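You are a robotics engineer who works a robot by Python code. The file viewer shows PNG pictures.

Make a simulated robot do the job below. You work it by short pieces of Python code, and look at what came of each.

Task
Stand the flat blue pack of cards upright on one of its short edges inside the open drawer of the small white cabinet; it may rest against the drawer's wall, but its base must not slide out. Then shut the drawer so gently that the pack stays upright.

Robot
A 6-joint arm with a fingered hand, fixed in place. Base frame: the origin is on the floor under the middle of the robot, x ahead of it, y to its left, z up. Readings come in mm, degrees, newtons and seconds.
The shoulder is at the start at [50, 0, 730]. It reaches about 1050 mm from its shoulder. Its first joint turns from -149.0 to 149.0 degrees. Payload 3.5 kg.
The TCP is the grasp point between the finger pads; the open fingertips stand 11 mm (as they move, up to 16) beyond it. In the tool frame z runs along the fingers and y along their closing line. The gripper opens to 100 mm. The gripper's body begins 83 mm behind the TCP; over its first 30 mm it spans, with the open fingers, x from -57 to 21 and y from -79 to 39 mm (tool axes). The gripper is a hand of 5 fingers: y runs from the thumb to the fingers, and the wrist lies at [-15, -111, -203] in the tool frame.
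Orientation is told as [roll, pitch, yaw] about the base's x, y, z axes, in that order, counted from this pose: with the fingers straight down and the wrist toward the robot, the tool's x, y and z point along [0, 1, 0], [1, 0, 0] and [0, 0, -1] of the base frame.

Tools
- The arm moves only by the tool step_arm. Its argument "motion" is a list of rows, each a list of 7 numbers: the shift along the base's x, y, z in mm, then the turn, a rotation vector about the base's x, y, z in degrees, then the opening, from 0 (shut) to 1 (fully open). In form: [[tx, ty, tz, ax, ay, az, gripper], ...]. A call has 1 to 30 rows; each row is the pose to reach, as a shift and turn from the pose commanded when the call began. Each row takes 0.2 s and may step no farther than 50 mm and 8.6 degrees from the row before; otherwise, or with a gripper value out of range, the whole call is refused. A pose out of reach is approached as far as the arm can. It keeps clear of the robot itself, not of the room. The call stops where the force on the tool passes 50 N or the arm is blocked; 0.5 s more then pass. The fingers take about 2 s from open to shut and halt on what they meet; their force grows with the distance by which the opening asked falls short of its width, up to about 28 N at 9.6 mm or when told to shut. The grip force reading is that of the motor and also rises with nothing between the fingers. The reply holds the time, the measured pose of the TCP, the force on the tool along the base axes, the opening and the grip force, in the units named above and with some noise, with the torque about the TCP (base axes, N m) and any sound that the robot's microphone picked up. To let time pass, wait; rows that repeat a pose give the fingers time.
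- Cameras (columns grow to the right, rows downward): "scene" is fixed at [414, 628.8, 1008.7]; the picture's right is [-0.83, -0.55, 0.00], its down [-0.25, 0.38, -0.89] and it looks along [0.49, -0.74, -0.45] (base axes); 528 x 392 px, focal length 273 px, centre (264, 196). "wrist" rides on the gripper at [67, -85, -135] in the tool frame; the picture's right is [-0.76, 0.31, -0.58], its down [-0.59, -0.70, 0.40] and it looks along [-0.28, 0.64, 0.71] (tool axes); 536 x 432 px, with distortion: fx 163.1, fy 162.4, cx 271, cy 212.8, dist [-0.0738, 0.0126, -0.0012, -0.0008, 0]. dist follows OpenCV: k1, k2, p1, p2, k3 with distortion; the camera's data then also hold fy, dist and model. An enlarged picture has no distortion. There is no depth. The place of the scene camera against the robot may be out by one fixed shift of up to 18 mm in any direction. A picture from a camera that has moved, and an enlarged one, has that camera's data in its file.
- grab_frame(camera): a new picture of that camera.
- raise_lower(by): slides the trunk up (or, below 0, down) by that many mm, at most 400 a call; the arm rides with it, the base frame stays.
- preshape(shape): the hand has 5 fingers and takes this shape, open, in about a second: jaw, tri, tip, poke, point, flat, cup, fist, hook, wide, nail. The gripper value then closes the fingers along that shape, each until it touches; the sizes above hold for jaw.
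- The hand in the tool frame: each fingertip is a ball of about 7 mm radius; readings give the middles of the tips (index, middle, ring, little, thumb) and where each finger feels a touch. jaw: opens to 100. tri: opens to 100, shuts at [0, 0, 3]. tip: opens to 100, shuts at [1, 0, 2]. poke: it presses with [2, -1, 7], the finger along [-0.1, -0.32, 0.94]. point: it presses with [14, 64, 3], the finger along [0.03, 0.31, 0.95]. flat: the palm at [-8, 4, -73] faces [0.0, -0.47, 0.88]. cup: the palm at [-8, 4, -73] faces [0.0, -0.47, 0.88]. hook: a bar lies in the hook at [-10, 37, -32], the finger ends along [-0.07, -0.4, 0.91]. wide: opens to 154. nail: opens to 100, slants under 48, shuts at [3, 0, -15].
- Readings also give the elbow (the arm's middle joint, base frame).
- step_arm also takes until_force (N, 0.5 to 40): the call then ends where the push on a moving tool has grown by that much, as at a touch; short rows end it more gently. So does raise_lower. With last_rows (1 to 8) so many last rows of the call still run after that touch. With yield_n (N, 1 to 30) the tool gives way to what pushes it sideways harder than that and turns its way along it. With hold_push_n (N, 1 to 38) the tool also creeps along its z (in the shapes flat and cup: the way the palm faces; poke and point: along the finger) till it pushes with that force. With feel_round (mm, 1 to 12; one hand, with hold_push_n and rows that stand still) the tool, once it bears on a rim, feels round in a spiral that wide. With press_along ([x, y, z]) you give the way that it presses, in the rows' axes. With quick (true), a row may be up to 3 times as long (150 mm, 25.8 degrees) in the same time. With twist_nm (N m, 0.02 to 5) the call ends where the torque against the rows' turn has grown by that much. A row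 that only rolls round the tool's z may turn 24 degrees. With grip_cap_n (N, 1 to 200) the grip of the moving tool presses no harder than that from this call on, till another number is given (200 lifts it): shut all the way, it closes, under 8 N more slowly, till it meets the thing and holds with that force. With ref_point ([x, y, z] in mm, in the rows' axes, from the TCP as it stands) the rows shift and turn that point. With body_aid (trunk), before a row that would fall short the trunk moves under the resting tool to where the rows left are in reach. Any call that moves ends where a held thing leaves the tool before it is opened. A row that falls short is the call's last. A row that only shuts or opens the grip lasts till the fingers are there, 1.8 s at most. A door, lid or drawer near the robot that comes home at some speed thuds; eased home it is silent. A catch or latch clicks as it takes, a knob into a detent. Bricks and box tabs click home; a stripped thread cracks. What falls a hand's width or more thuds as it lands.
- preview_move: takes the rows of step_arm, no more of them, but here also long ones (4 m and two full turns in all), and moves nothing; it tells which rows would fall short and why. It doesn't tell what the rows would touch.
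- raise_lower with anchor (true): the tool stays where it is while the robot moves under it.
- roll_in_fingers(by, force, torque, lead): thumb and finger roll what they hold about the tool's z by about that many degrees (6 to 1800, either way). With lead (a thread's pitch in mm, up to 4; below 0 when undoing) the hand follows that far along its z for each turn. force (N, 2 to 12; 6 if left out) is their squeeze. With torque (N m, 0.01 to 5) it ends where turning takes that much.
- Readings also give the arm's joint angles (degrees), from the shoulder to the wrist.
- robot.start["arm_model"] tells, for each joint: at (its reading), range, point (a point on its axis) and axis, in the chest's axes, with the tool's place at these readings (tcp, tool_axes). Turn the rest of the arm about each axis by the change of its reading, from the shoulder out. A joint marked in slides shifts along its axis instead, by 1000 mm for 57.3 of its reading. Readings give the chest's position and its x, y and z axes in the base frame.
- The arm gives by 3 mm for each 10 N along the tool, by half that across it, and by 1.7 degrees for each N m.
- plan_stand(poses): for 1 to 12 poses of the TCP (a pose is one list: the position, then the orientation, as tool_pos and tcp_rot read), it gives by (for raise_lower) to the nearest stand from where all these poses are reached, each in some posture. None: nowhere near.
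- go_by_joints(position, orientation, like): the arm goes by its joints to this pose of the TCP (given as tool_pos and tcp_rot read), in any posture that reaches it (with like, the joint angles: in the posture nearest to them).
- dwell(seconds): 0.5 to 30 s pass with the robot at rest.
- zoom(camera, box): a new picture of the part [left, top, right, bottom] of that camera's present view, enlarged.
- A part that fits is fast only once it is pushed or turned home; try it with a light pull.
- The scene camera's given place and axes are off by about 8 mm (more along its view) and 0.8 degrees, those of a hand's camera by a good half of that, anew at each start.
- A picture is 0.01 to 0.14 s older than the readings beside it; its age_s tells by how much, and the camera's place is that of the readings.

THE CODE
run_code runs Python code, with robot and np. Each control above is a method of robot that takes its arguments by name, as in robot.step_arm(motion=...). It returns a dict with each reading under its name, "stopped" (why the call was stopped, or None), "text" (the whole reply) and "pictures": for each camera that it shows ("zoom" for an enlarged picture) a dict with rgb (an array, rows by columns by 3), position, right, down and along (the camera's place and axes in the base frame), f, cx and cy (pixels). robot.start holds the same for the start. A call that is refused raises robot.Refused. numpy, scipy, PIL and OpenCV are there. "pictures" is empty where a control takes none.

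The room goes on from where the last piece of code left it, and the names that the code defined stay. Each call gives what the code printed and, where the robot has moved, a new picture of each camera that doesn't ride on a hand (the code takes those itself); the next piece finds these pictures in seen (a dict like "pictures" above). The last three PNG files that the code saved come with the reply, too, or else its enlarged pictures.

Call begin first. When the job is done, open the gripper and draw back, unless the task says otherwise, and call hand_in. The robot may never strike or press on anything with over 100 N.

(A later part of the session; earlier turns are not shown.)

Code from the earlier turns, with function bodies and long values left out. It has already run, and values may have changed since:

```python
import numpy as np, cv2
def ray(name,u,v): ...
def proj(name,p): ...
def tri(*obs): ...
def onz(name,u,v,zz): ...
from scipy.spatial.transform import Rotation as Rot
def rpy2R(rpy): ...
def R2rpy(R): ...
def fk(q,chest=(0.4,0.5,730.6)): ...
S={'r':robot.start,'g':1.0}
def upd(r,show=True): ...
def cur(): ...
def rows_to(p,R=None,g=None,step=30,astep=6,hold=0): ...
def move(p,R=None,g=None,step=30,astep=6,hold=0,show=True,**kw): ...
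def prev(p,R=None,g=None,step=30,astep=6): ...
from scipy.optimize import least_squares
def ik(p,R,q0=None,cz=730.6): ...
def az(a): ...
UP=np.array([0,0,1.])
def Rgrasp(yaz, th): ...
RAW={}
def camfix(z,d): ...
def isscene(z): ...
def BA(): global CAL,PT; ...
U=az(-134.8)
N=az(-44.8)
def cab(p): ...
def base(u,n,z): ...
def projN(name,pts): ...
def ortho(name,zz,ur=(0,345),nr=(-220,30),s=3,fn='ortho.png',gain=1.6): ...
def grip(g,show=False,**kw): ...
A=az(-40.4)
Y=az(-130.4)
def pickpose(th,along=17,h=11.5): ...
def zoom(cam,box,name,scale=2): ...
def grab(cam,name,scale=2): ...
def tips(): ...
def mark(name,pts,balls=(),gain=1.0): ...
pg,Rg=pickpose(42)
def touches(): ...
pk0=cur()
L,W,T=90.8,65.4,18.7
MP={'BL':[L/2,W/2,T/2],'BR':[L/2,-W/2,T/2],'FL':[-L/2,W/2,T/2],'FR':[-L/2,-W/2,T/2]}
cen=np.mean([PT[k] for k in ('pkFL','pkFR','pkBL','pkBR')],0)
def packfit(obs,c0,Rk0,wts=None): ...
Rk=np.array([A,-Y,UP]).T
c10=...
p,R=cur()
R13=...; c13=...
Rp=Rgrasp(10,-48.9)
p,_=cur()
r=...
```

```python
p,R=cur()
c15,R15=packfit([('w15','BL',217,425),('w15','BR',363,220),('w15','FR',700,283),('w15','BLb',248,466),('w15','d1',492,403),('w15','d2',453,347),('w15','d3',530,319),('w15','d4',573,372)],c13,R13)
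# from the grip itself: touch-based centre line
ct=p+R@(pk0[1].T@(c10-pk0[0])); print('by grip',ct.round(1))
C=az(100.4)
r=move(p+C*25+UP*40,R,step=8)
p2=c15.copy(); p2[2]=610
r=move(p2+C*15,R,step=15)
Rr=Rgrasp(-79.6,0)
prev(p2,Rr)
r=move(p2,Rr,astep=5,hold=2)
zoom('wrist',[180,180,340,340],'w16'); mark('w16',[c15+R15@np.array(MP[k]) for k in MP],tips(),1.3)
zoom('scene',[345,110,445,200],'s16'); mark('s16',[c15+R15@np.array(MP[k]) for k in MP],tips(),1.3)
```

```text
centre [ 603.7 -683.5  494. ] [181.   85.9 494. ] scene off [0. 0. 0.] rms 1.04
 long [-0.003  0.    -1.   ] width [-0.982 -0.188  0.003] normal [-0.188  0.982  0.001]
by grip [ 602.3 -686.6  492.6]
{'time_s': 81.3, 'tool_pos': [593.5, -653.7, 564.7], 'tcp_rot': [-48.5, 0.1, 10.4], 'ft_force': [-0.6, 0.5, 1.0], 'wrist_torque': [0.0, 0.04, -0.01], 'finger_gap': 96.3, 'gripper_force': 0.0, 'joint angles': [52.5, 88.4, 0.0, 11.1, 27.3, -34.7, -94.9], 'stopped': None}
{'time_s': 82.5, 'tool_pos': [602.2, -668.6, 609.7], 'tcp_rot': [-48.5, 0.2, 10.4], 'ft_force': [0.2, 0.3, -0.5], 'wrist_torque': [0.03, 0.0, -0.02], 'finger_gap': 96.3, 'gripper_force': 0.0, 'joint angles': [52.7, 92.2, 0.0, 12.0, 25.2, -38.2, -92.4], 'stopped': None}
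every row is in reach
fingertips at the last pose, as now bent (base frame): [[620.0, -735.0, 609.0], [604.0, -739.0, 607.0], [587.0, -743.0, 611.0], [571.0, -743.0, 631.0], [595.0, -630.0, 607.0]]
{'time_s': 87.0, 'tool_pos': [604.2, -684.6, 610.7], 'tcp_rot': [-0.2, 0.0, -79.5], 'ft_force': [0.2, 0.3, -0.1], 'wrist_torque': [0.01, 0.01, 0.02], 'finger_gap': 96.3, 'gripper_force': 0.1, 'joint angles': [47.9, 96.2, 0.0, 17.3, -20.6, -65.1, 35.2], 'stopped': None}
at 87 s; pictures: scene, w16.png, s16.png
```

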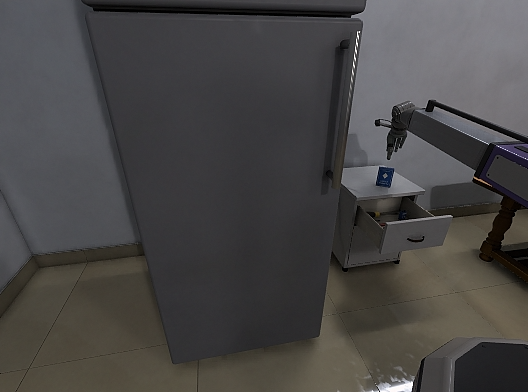

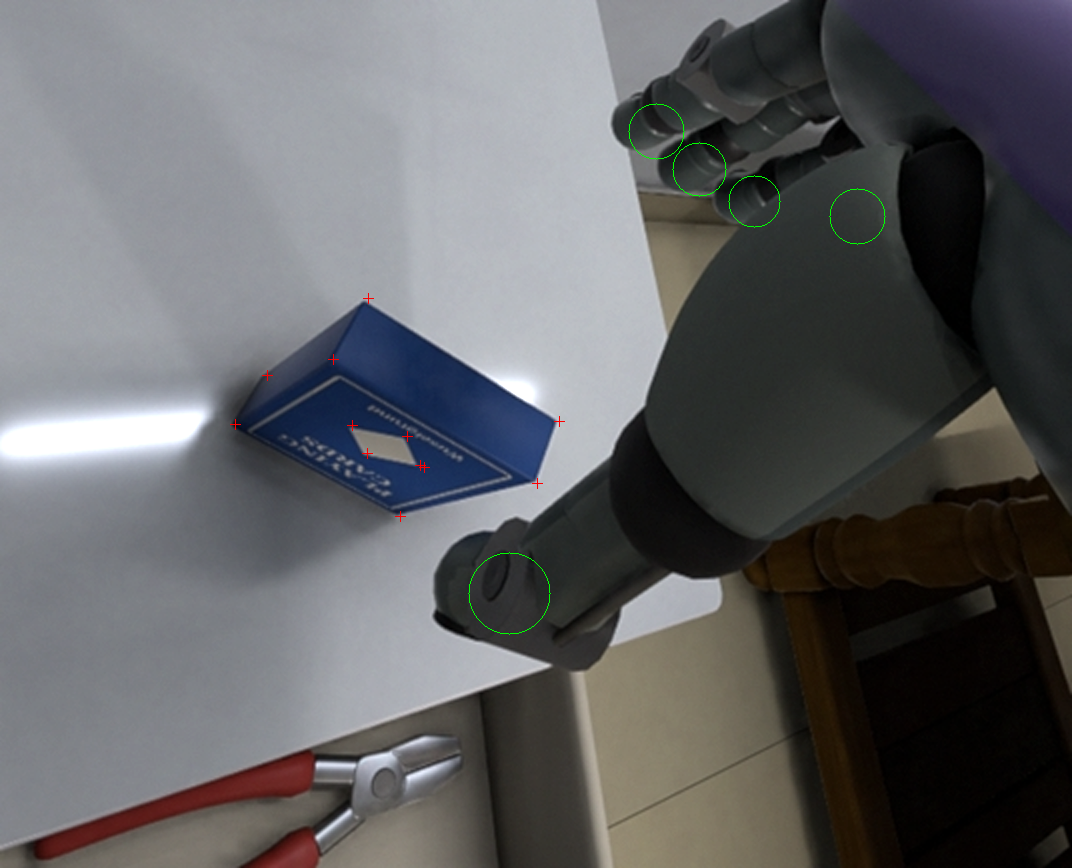

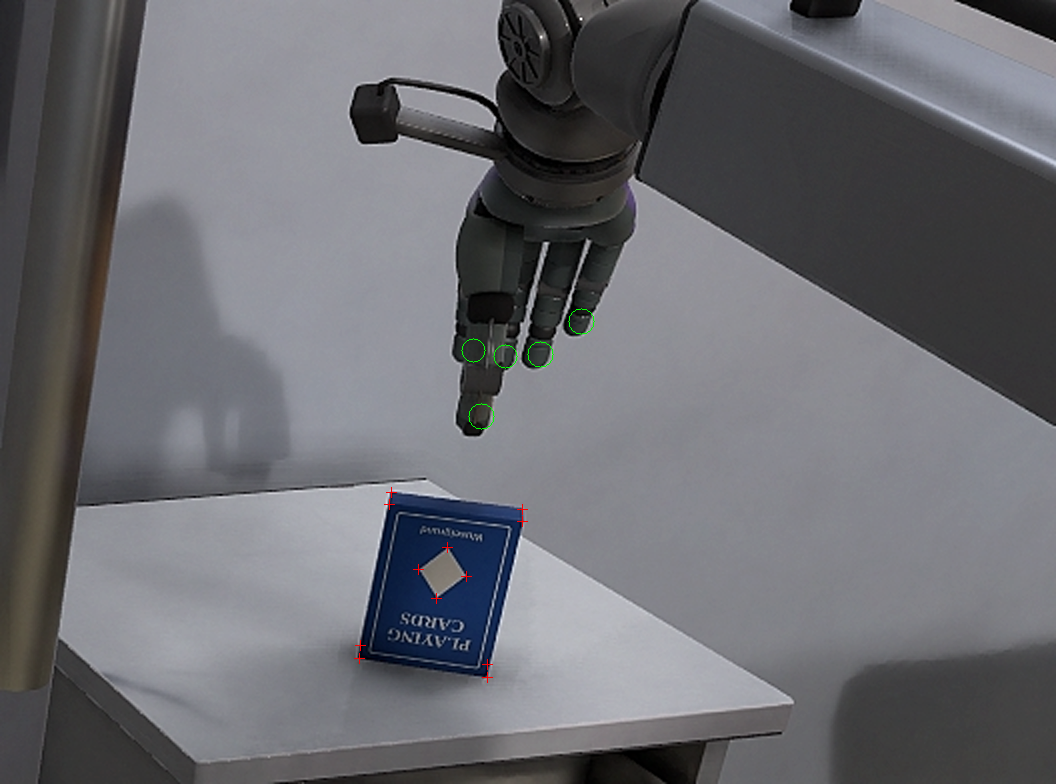

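```python
c16,R16=packfit([('w16','BR',236,425),('w16','BL',398,514),('w16','FL',535,481),('w16','FLb',557,421),('w16','FRb',365,302),('w16','FR',331,361),('w16','d1',419,466),('w16','d3',349,428)],c15,R15)
ck=(c15+c16)/2
Rr=Rgrasp(-79.3,0)
pr=ck-Rr[:,1]*0.7; pr[2]=527
r=move(pr+UP*40,Rr,g=0.52,step=15,hold=3)
r=move(pr,Rr,step=5,hold=1,until_force=2.5)
print(r.get('touch'),r['fingertips'])
zoom('wrist',[190,170,340,320],'w17'); mark('w17',[ck+R15@np.array(MP[k]) for k in MP],tips(),1.3)
zoom('scene',[355,140,425,200],'s17')
None
```

```text
centre [ 603.5 -684.   491.7] [181.4  86.1 491.7] scene off [0. 0. 0.] rms 1.0
 long [-0.001 -0.002 -1.   ] width [-0.98  -0.2    0.001] normal [-0.2    0.98  -0.002]
{'time_s': 88.7, 'tool_pos': [604.8, -682.1, 565.3], 'tcp_rot': [-0.2, 0.0, -79.5], 'ft_force': [-0.5, -1.0, 0.0], 'wrist_torque': [0.0, 0.0, -0.03], 'finger_gap': 54.4, 'gripper_force': 0.2, 'joint angles': [47.9, 92.9, 0.0, 17.0, -21.1, -62.0, 36.4], 'stopped': None}
{'time_s': 90.8, 'tool_pos': [602.0, -684.4, 527.5], 'tcp_rot': [-0.2, 0.0, -79.4], 'ft_force': [-0.6, -0.4, 0.4], 'wrist_torque': [0.0, 0.0, 0.0], 'finger_gap': 53.5, 'gripper_force': 0.0, 'joint angles': [48.1, 90.1, 0.0, 16.9, -21.6, -59.3, 37.4], 'stopped': None}
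None [[6.1, 33.3, 4.6], [-10.7, 32.7, 4.2], [-28.0, 34.0, -1.0], [-42.6, 36.0, -12.3], [-0.4, -34.0, 2.8]]
at 91 s; pictures: scene, w17.png, s17.png
```

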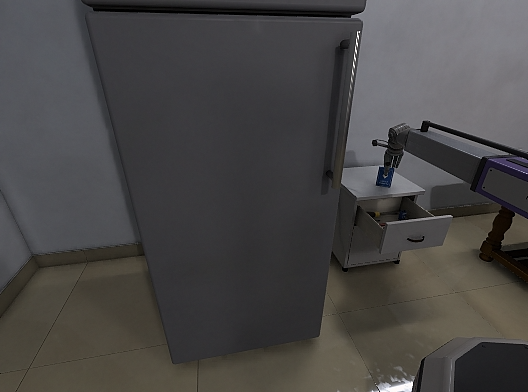

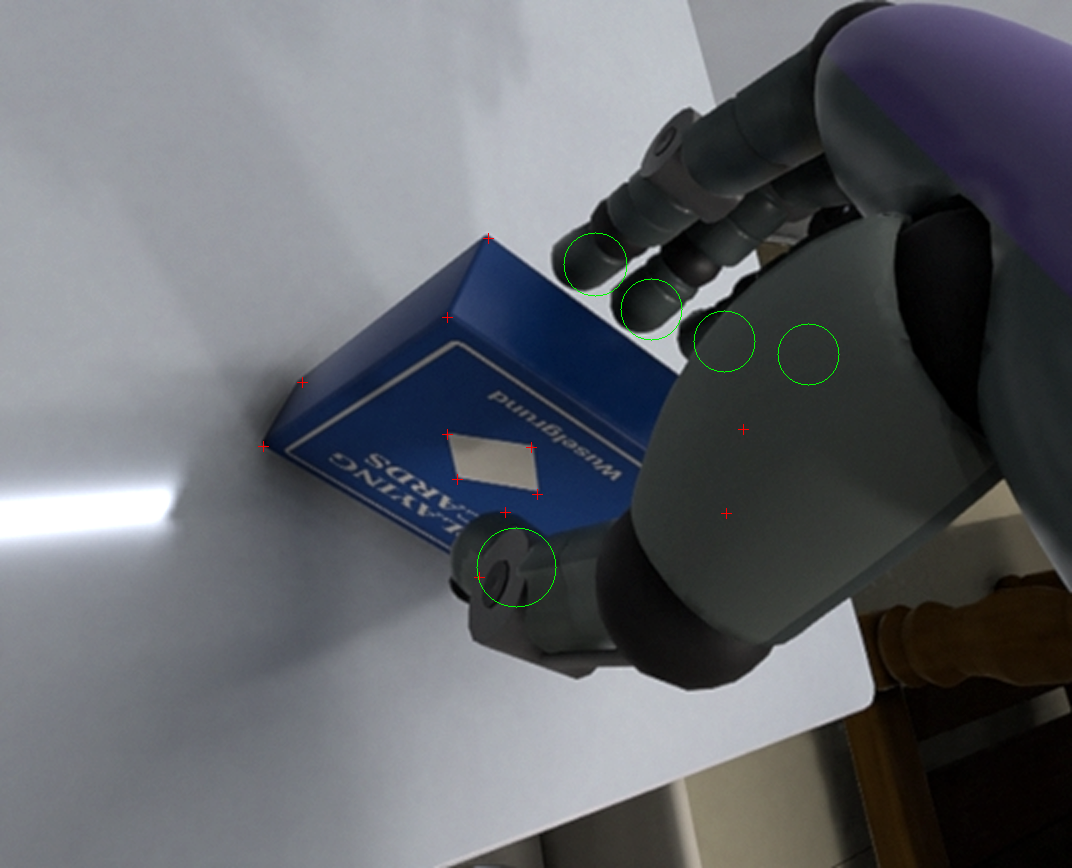

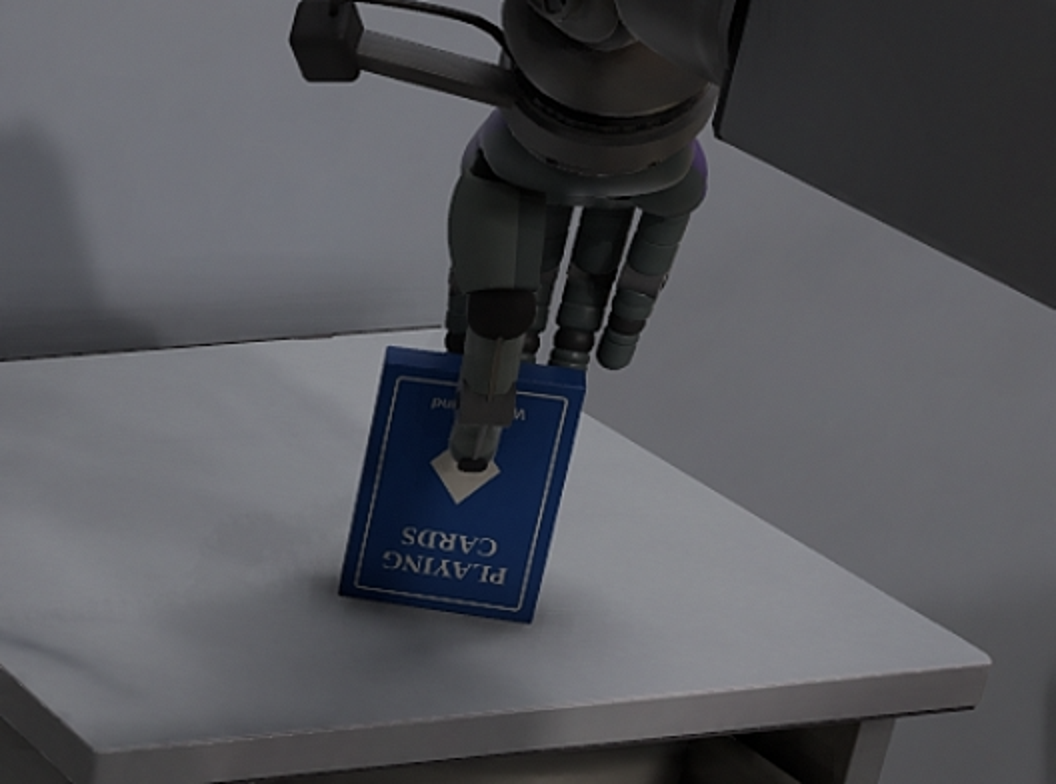

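```python
for g in (0.40,0.30,0.26,0.225,0.19,0.155,0.12):
    r=grip(g); print(g,r['finger_gap'],r['gripper_force'],r.get('touch'),r.get('mean force'))
    if r['gripper_force']>10: break
print(r['fingertips'])
zoom('wrist',[190,170,340,320],'w18'); mark('w18',[ck+R15@np.array(MP[k]) for k in MP],tips(),1.3)
zoom('scene',[355,140,425,200],'s18')
None
```

```text
0.4 38.9 0.0 None [-0.09, 0.05, -0.11]
0.3 30.5 0.0 None [-0.07, 0.2, 0.19]
0.26 24.5 0.1 None [0.2, -0.18, -0.07]
0.225 20.7 0.2 None [0.04, -0.03, 0.1]
0.19 17.9 0.0 None [0.44, 0.05, -0.16]
0.155 15.3 0.9 [[6.0, 9.9, 3.8], None, [-28.0, 8.3, 0.8], None, [-0.2, -9.8, 3.2]] [-0.13, -0.04, 0.07]
0.12 14.0 6.6 [[5.7, 9.2, 4.3], [-9.3, 8.0, 2.6], [-27.7, 8.1, 0.2], None, [0.3, -10.3, 2.7]] [-0.09, 0.19, -0.4]
[[5.6, 14.2, 3.8], [-11.0, 13.9, 3.1], [-28.2, 14.3, 0.6], [-43.2, 10.9, -10.6], [0.2, -16.5, 2.6]]
at 98 s; pictures: scene, w18.png, s18.png
```

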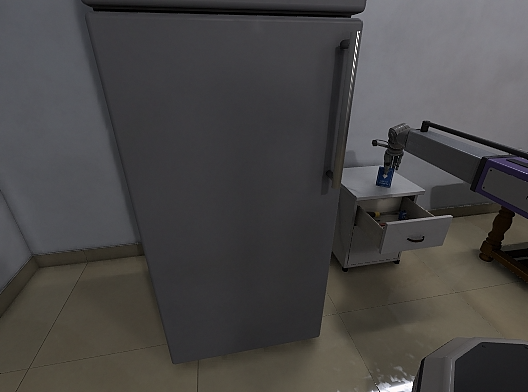

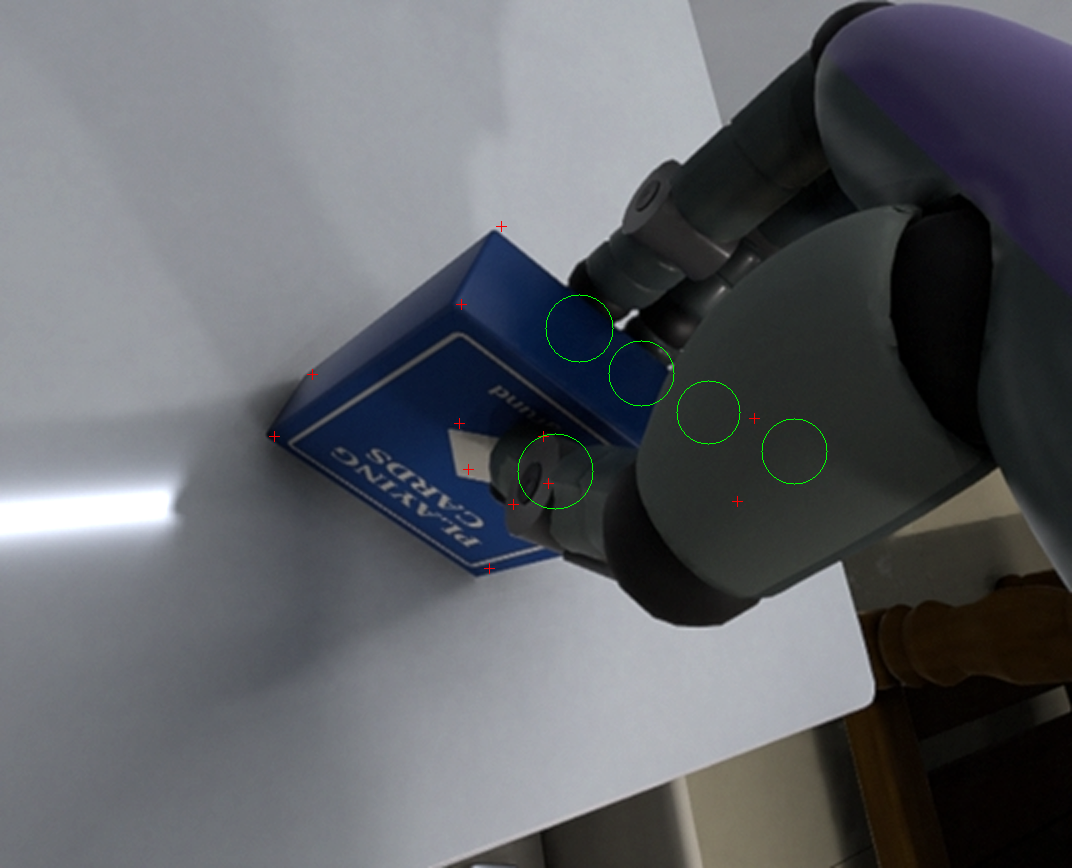

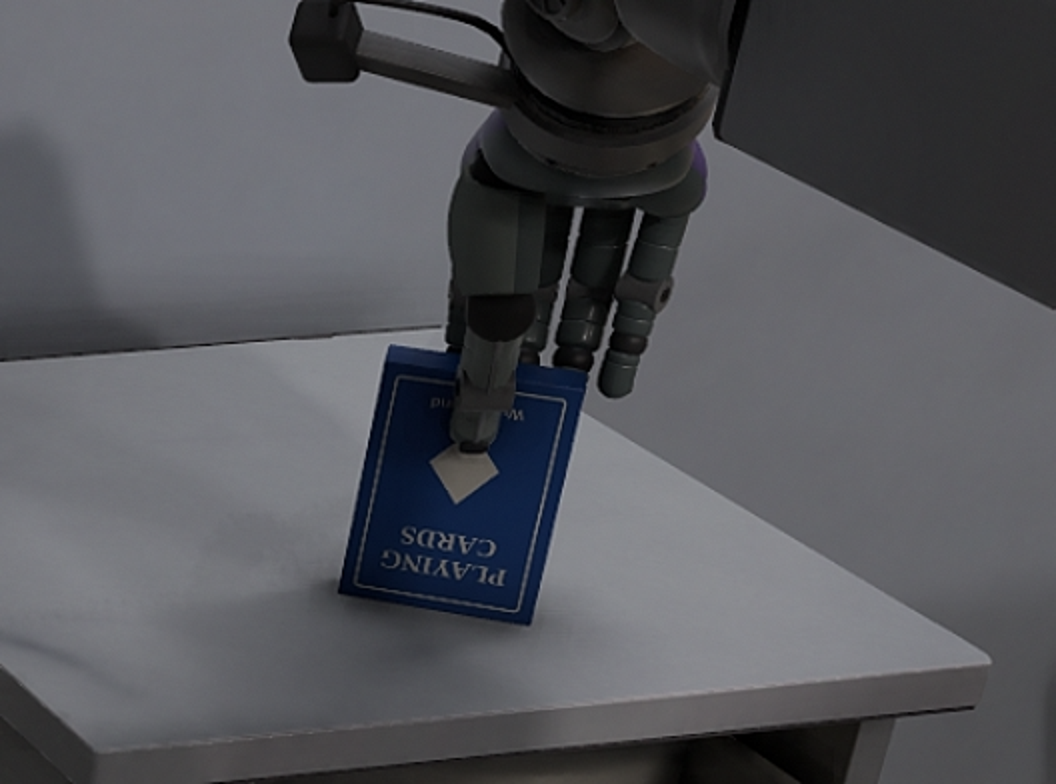

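```python
r=grip(0.088,True); print(r.get('touch'))
r=upd(robot.step_arm(motion=[[0,0,z,0,0,0,S['g']] for z in (2,5,9,14,20,25,25,25)]))
print(r.get('touch'),r.get('mean force'))
zoom('wrist',[190,170,340,320],'w19'); mark('w19',[],[],1.4)
zoom('scene',[355,135,425,195],'s19'); mark('s19',[],[],1.4)
```

```text
{'time_s': 98.6, 'tool_pos': [601.6, -683.1, 526.6], 'tcp_rot': [-0.2, 0.0, -79.5], 'ft_force': [0.8, 0.9, -0.7], 'wrist_torque': [-0.02, 0.0, -0.02], 'finger_gap': 14.3, 'gripper_force': 13.9, 'joint angles': [48.1, 90.1, 0.0, 16.9, -21.6, -59.3, 37.4], 'stopped': None}
[[6.7, 8.9, 2.8], [-10.3, 8.8, 4.3], [-26.8, 7.8, -0.2], None, [-0.3, -9.4, 3.1]]
{'time_s': 100.3, 'tool_pos': [602.0, -683.4, 554.1], 'tcp_rot': [-0.2, 0.0, -79.5], 'ft_force': [-0.1, 0.7, -0.2], 'wrist_torque': [-0.04, 0.01, 0.02], 'finger_gap': 14.0, 'gripper_force': 14.8, 'joint angles': [48.0, 92.0, 0.0, 16.9, -21.2, -61.1, 36.6], 'stopped': None}
[[5.2, 9.7, 4.2], [-10.4, 8.9, 4.4], [-27.9, 8.3, -0.5], None, [0.0, -9.7, 3.2]] [0.17, 0.36, -1.08]
at 100 s; pictures: scene, w19.png, s19.png
```

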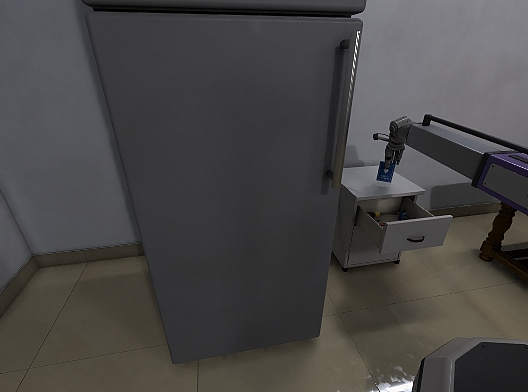

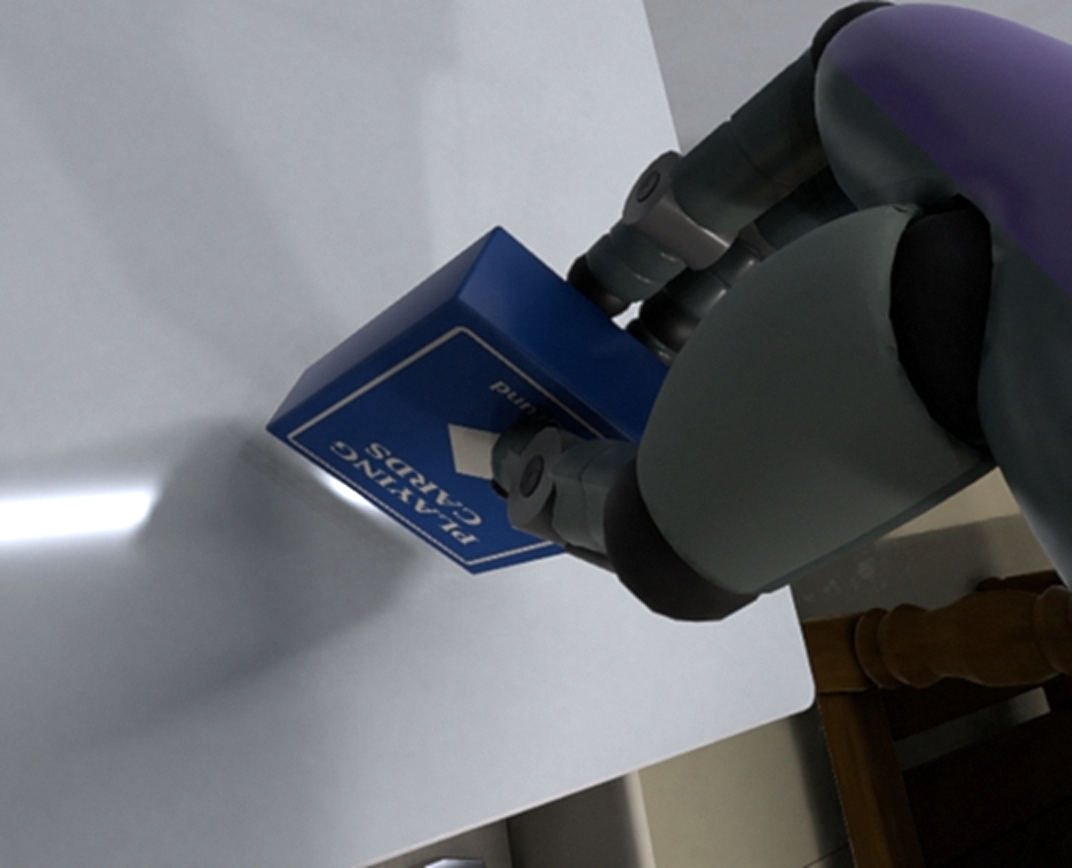

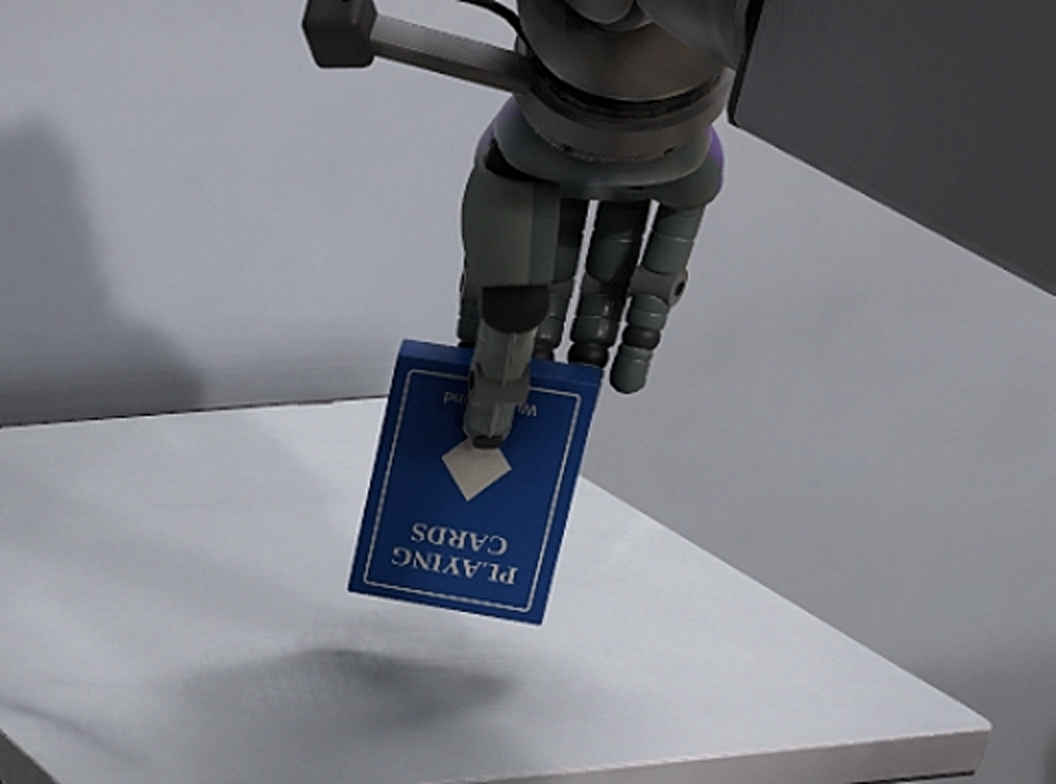

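```python
p,R=cur()
c19,R19=packfit([('w19','BR',266,429),('w19','BL',473,574),('w19','FRb',498,226),('w19','FR',456,299),('w19','BRb',303,372),('w19','d3',448,424),('w19','d2',456,472),
 ('s19','BL',541,625),('s19','BR',348,590),('s19','FRb',402,340),('s19','d1',511,468),('s19','d2',468,500),('s19','d3',442,460)],ck+UP*27,R15)
cT=R.T@(c19-p); RT=R.T@R19; print('in tool',cT.round(1),RT.round(3))
Rd=Rgrasp(-134.8,0)
r=move(p+UP*10,R)
pa=base(229,-112,560)
prev(pa,Rd)
r=move(pa,Rd,step=12,astep=3.5,hold=2); print(r.get('touch'))
zoom('wrist',[150,170,370,380],'w20'); mark('w20',[PT[k] for k in ('bat1+','bat2+','pivot','flFR')],[],1.6)
```

```text
centre [ 604.9 -683.6  518.8] [180.2  86.8 518.8] scene off [-0.6 -0.5  1.1] rms 1.23
 long [ 0.014  0.008 -1.   ] width [-0.99  -0.141 -0.015] normal [-0.141  0.99   0.006]
in tool [ 2.9  0.7 35.3] [[ 0.018 -0.999  0.041]
 [-0.006 -0.041 -0.999]
 [ 1.     0.018 -0.007]]
{'time_s': 100.9, 'tool_pos': [603.5, -682.8, 563.5], 'tcp_rot': [-0.2, 0.0, -79.5], 'ft_force': [-0.4, -0.4, -1.9], 'wrist_torque': [0.01, -0.03, -0.02], 'finger_gap': 14.0, 'gripper_force': 15.3, 'joint angles': [48.0, 92.8, 0.0, 16.9, -21.1, -61.8, 36.3], 'stopped': None}
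every row is in reach
fingertips at the last pose, as now bent (base frame): [[423.0, -593.0, 557.0], [411.0, -581.0, 556.0], [399.0, -568.0, 560.0], [392.0, -556.0, 572.0], [439.0, -568.0, 557.0]]
{'time_s': 105.1, 'tool_pos': [428.7, -578.9, 560.1], 'tcp_rot': [0.5, -0.1, -134.9], 'ft_force': [-0.3, 0.2, -0.3], 'wrist_torque': [-0.04, 0.0, 0.0], 'finger_gap': 14.0, 'gripper_force': 15.2, 'joint angles': [47.6, 92.9, 0.0, 10.4, -36.9, -90.3, 86.3], 'stopped': None}
[[5.7, 9.5, 4.2], [-11.4, 9.2, 4.3], [-27.5, 8.1, -0.7], None, [0.5, -9.8, 2.9]]
at 105 s; pictures: scene, w20.png
```

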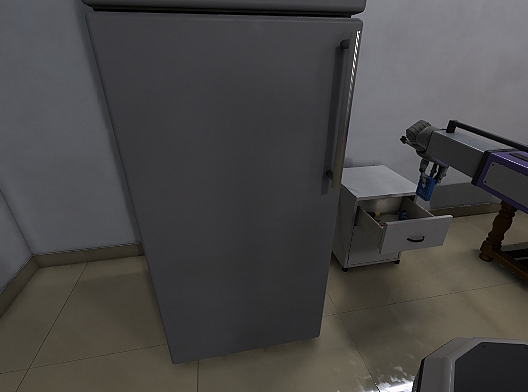

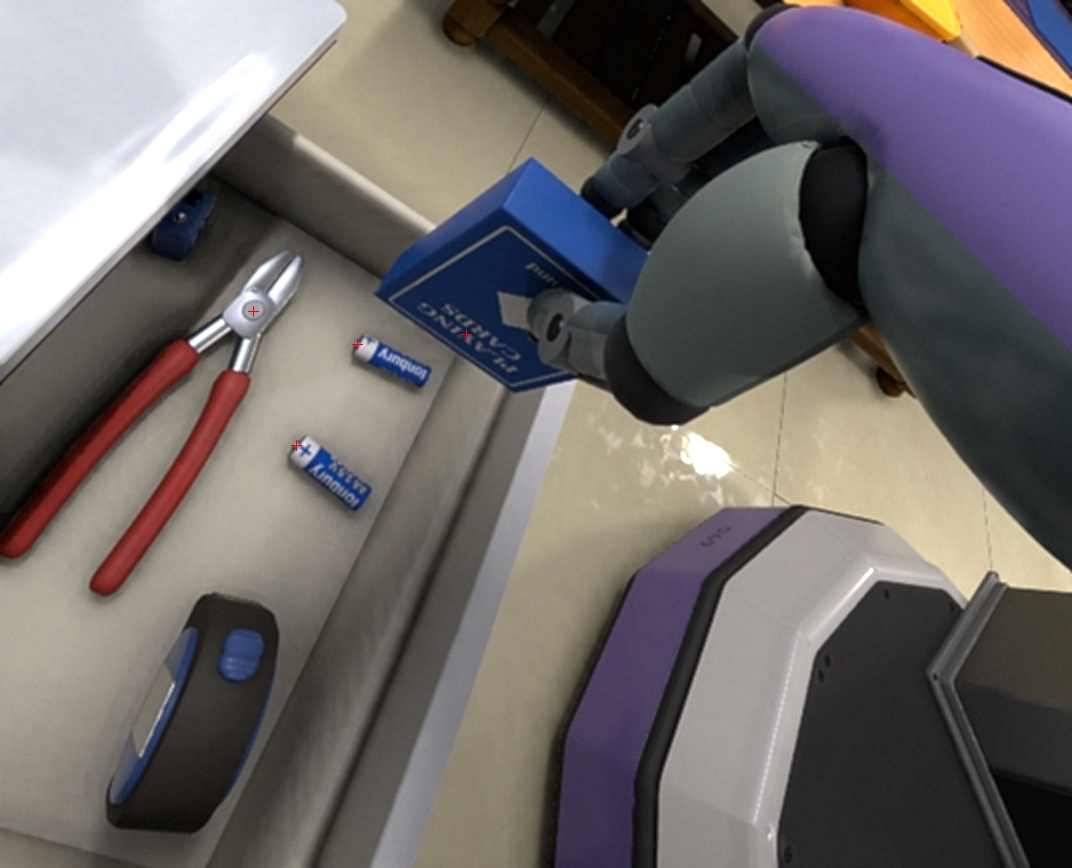

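```python
lo_=-UP; no_=-U; wi_=np.cross(no_,lo_)
Rd=np.array([lo_,wi_,no_]).T@RT.T
print(R2rpy(Rd))
def tcp_for(u,n,zb): return base(u,n,zb+L/2)-Rd@cT
r=move(tcp_for(229,-111,400),Rd,step=10,hold=1,until_force=4)
if not r['stopped']: r=move(tcp_for(229,-111,342),Rd,step=5,hold=2,until_force=3)
print(cab(cur()[0]),r.get('touch'),r.get('mean force'))
foot=[base(229+a,-111+b,297) for a in (-9.4,9.4) for b in (-32.7,32.7)]
zoom('wrist',[150,170,370,380],'w21'); mark('w21',[PT[k] for k in ('bat1+','bat2+','pivot','flFR')]+foot,[],1.8)
zoom('scene',[370,120,528,260],'s21'); mark('s21',[],[],1.4)
```

```text
[  -1.05596843   -0.33548825 -132.42816195]
{'time_s': 108.9, 'tool_pos': [428.5, -575.4, 481.4], 'tcp_rot': [-0.9, -0.4, -132.4], 'ft_force': [0.1, 0.1, -0.4], 'wrist_torque': [0.03, 0.01, 0.05], 'finger_gap': 12.4, 'gripper_force': 10.5, 'joint angles': [47.5, 86.1, 0.0, 10.3, -37.4, -84.5, 87.7], 'stopped': None}
{'time_s': 111.8, 'tool_pos': [429.2, -576.6, 420.6], 'tcp_rot': [-1.6, -0.2, -132.3], 'ft_force': [-0.3, -0.5, -1.4], 'wrist_torque': [-0.03, 0.01, 0.02], 'finger_gap': 12.0, 'gripper_force': 9.1, 'joint angles': [47.5, 81.0, 0.0, 10.9, -37.7, -80.8, 90.5], 'stopped': None}
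[ 228.  -113.2  420.6] [[7.7, 9.1, 3.8], [-10.5, 7.3, 3.1], [-26.3, 6.9, -0.2], None, [0.1, -11.4, 2.4]] [0.07, 0.48, -1.01]
at 112 s; pictures: scene, w21.png, s21.png
```

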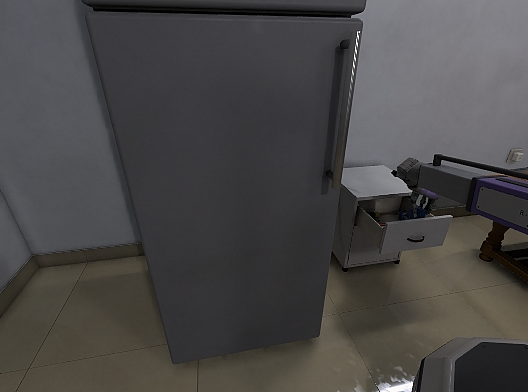

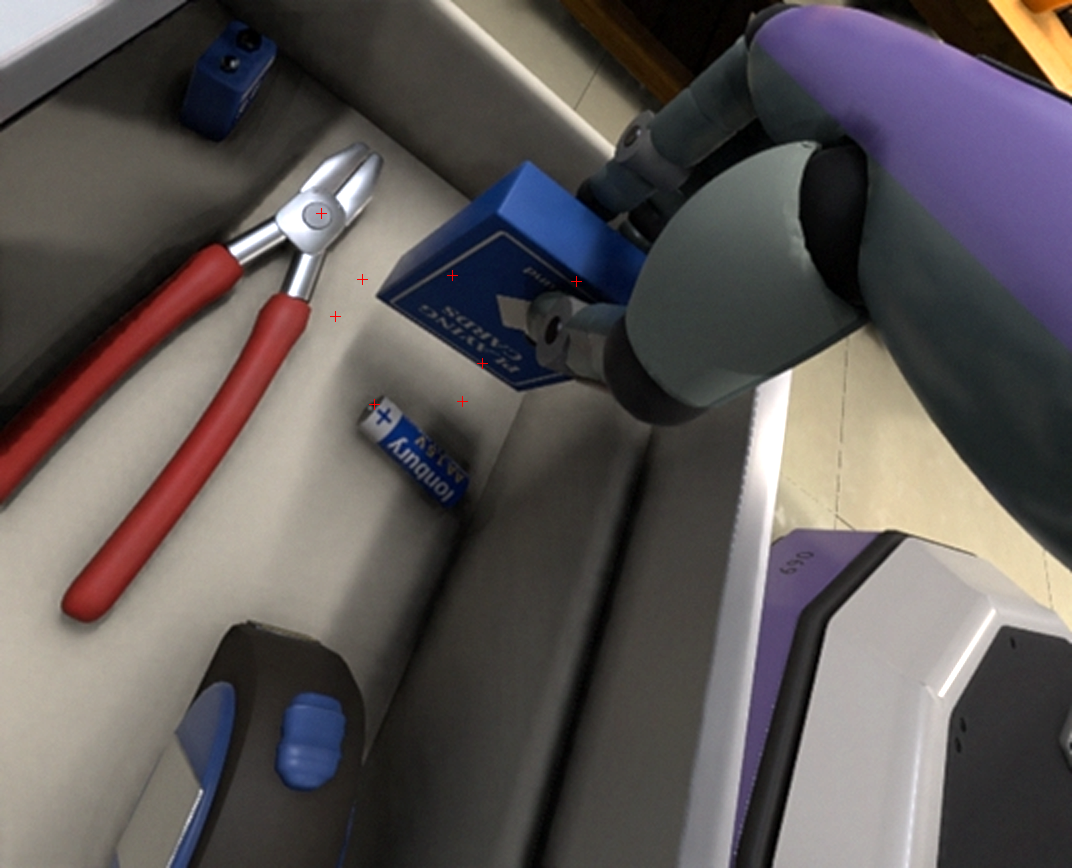

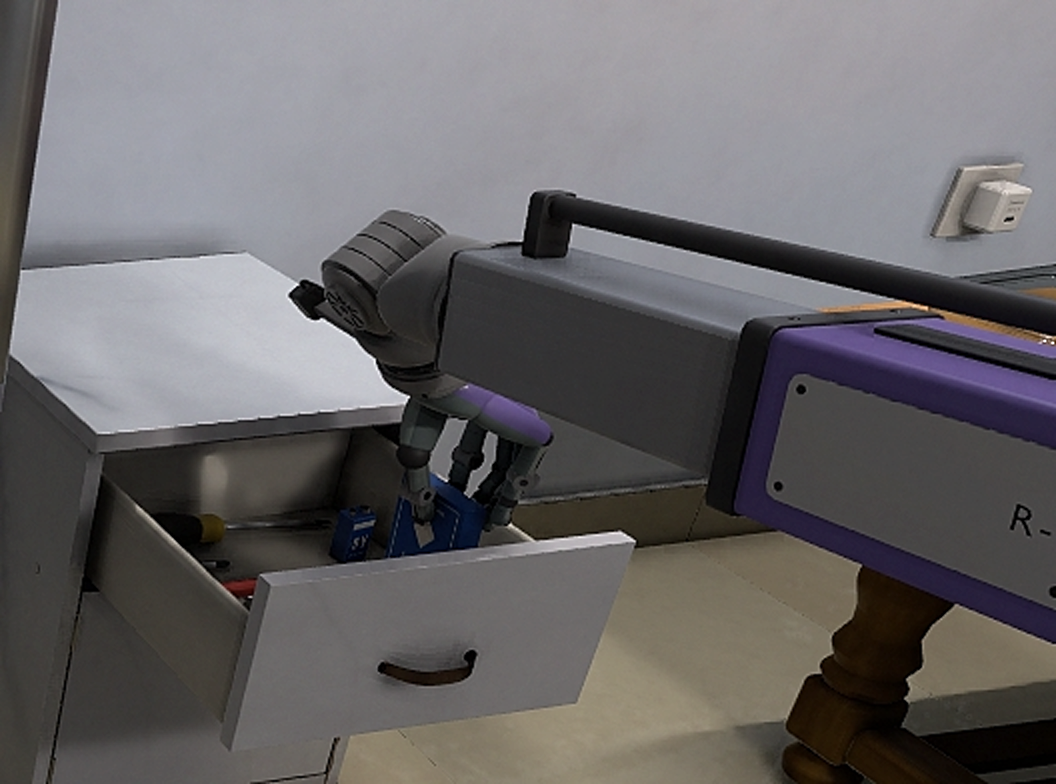

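```python
zoom('wrist',[190,170,340,320],'w22'); mark('w22',[cur()[0]+cur()[1]@(cT+RT@np.array(MP[k])) for k in MP],[],1.8)
print(S['r']['fingertips'])
```

```text
[[6.6, 12.7, 2.5], [-12.6, 13.2, 2.3], [-26.9, 13.5, -0.2], [-42.1, 9.6, -11.7], [-1.0, -16.7, 3.2]]
at 112 s; pictures: w22.png
```

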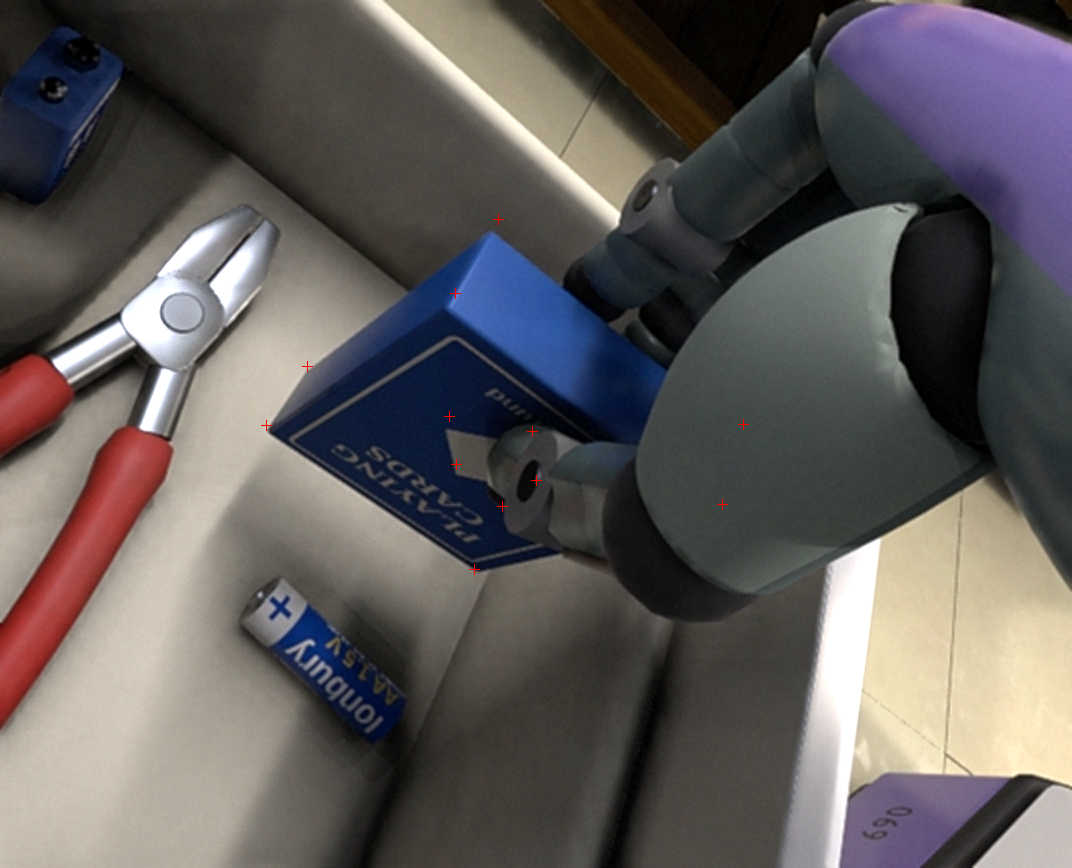

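```python
p,R=cur()
c22,R22=packfit([('w22','BR',269,431),('w22','BL',478,572),('w22','FRb',490,232),('w22','FR',449,307),('w22','BRb',305,374),('w22','d3',446,430),('w22','d2',456,474)],p+R@cT,R@RT)
c19w,R19w=packfit([('w19','BR',266,429),('w19','BL',473,574),('w19','FRb',498,226),('w19','FR',456,299),('w19','BRb',303,372),('w19','d3',448,424),('w19','d2',456,472)],c19,R19)
print('long axis in cab frame',R22[:,0]@U,R22[:,0]@N,'normal',R22[:,2]@U,R22[:,2]@N)
cT=R.T@(c22-p); RT=R.T@R22
Rd=np.array([lo_,wi_,no_]).T@RT.T
print(R2rpy(Rd),cT)
```

```text
centre [ 430.6 -576.7  385. ] [ 227.1 -112.1  385. ] scene off [0. 0. 0.] rms 1.55
 long [-0.026  0.002 -1.   ] width [-0.721  0.692  0.02 ] normal [ 0.692  0.721 -0.016]
centre [ 604.8 -683.7  518.5] [180.3  86.9 518.5] scene off [0. 0. 0.] rms 1.17
 long [ 0.015  0.01  -1.   ] width [-0.99  -0.14  -0.016] normal [-0.14   0.99   0.007]
long axis in cab frame 0.01659617688527961 -0.019679927988136982 normal -0.99972012822505 -0.017184851404213785
[  -0.43185079    0.70088033 -133.27039228] [ 2.15247577 -0.98180213 35.55123612]
at 112 s; pictures: none, as the robot has not moved
```

```python
r=move(tcp_for(229.5,-112,320),Rd,step=5,hold=2,until_force=3)
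if not r['stopped']: r=move(tcp_for(229.5,-112,305),Rd,step=3,hold=3,until_force=2.5)
print(cab(cur()[0]),r.get('touch'),r.get('mean force'))
if not r['stopped']: r=upd(robot.step_arm(motion=[[0,0,-0.7*i,0,0,0,S['g']] for i in range(1,25)],until_force=2.0))
r=upd(robot.dwell(seconds=1.0)); print(r.get('mean force'),r.get('touch'))
p,R=cur(); print('base z',(p+R@cT)[2]-L/2,cab(p))
zoom('wrist',[190,170,340,320],'w23'); mark('w23',[p+R@(cT+RT@np.array(MP[k])) for k in MP],[],1.8)
zoom('scene',[380,160,470,250],'s23'); mark('s23',[],[],1.6)
```

```text
{'time_s': 113.2, 'tool_pos': [426.4, -579.7, 402.9], 'tcp_rot': [-0.4, 0.7, -133.3], 'ft_force': [0.1, 0.3, -1.6], 'wrist_torque': [0.01, 0.02, -0.02], 'finger_gap': 12.0, 'gripper_force': 9.9, 'joint angles': [48.1, 79.5, 0.0, 10.9, -37.0, -79.0, 92.2], 'stopped': None}
{'time_s': 115.2, 'tool_pos': [427.2, -578.6, 385.7], 'tcp_rot': [-0.4, 0.7, -133.3], 'ft_force': [-0.4, 0.2, -0.2], 'wrist_torque': [-0.01, -0.03, -0.02], 'finger_gap': 12.0, 'gripper_force': 9.5, 'joint angles': [47.9, 78.1, 0.0, 11.1, -37.2, -77.9, 93.2], 'stopped': None}
[ 230.9 -113.2  385.7] [[6.5, 8.9, 3.8], [-10.7, 7.4, 3.3], [-26.9, 7.6, 0.0], None, [0.5, -10.1, 3.0]] [0.24, 0.01, -1.21]
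{'time_s': 119.1, 'tool_pos': [426.9, -577.2, 374.5], 'tcp_rot': [-0.4, 0.7, -133.3], 'ft_force': [0.7, -0.1, 0.5], 'wrist_torque': [-0.01, 0.0, 0.0], 'finger_gap': 13.0, 'gripper_force': 11.0, 'joint angles': [47.9, 77.2, 0.0, 11.2, -37.3, -77.3, 93.8], 'stopped': "stopped in row 17: the force on the tool changed by as much as was asked; the commanded pose now lies on the row's line, as far along as the tool got"}
{'time_s': 120.1, 'tool_pos': [426.9, -577.2, 374.5], 'tcp_rot': [-0.4, 0.7, -133.3], 'ft_force': [-0.8, 0.6, -0.8], 'wrist_torque': [0.0, 0.03, 0.01], 'finger_gap': 13.0, 'gripper_force': 11.7, 'joint angles': [47.9, 77.2, 0.0, 11.2, -37.3, -77.3, 93.8], 'stopped': None}
[-0.29, 0.23, -0.07] [[6.7, 9.8, 4.7], [-10.7, 8.4, 2.7], [-28.1, 8.0, 0.1], None, [0.4, -10.5, 3.3]]
base z 293.54925218370374 [ 230.1 -114.4  374.5]
at 120 s; pictures: scene, w23.png, s23.png
```

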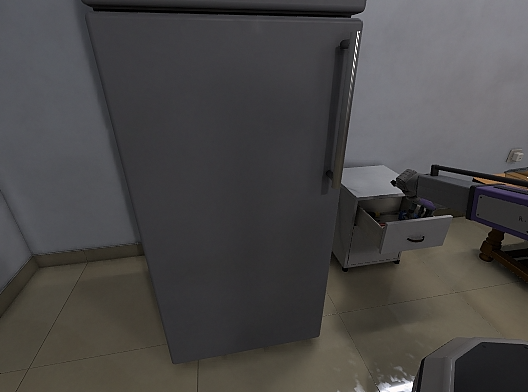

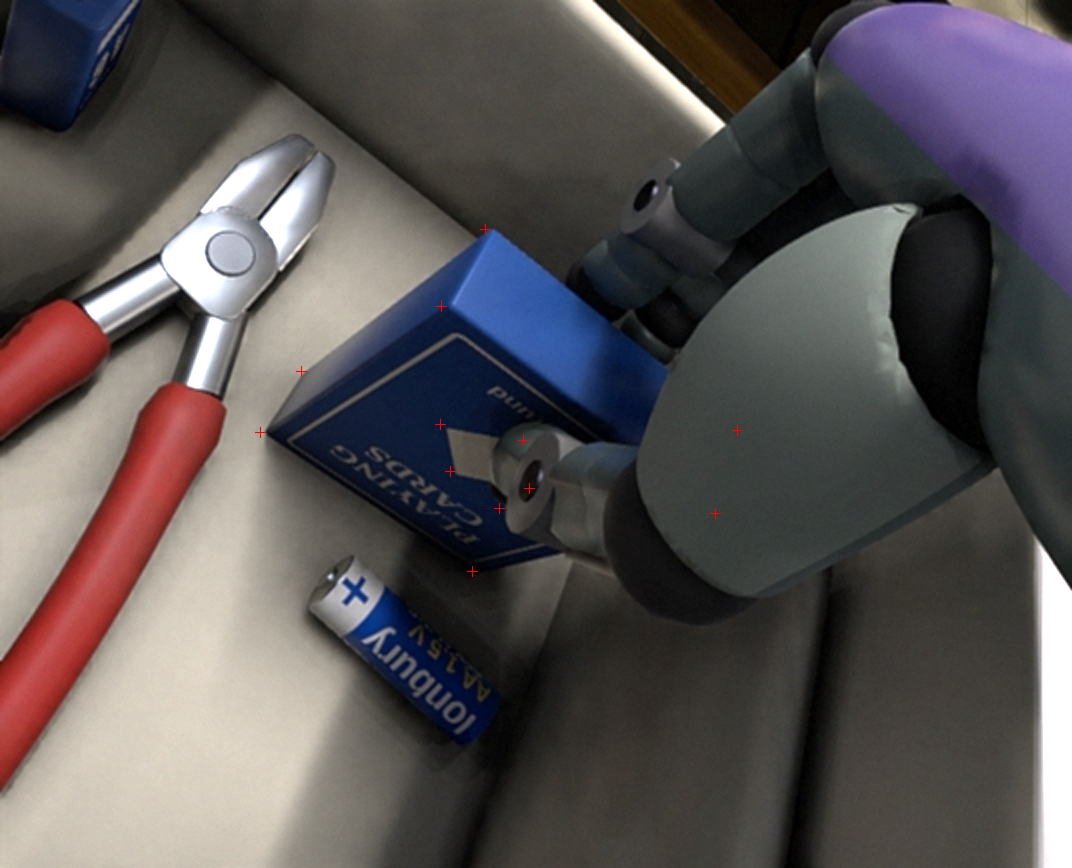

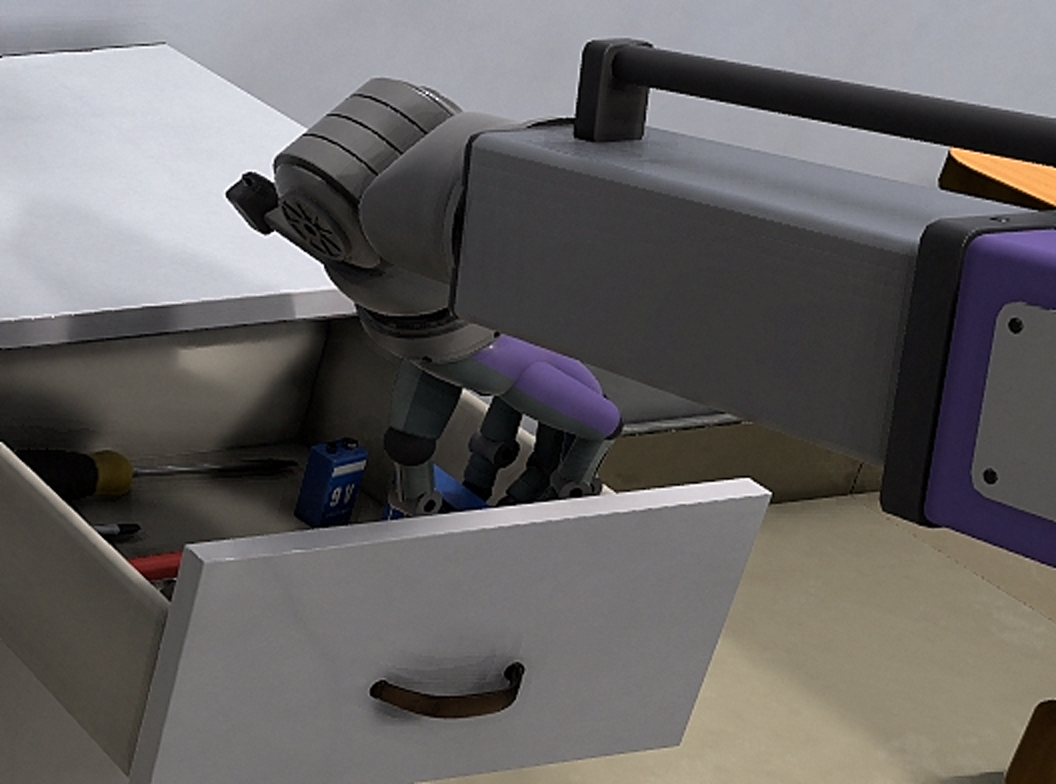

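```python
r=upd(robot.step_arm(motion=[[0,0,0,0,0,0,g] for g in (0.122,0.122,0.156,0.156,0.19,0.19,0.225,0.225,0.26,0.31,0.37,0.44,0.44)])); S['g']=0.44
print(r.get('touch'),r.get('mean force'),r['fingertips'])
p,R=cur()
zoom('wrist',[190,170,340,320],'w24'); mark('w24',[],[],1.8)
```

```text
{'time_s': 124.5, 'tool_pos': [427.0, -577.2, 374.5], 'tcp_rot': [-0.4, 0.7, -133.3], 'ft_force': [0.6, -0.2, -0.1], 'wrist_torque': [-0.02, 0.0, -0.02], 'finger_gap': 40.4, 'gripper_force': 0.1, 'joint angles': [47.9, 77.2, 0.0, 11.2, -37.3, -77.3, 93.8], 'stopped': None}
None [-0.16, -0.07, -0.01] [[6.2, 29.3, 3.8], [-11.9, 28.9, 3.8], [-26.5, 29.0, 0.3], [-42.2, 30.7, -11.9], [0.2, -29.4, 2.6]]
at 125 s; pictures: scene, w24.png
```

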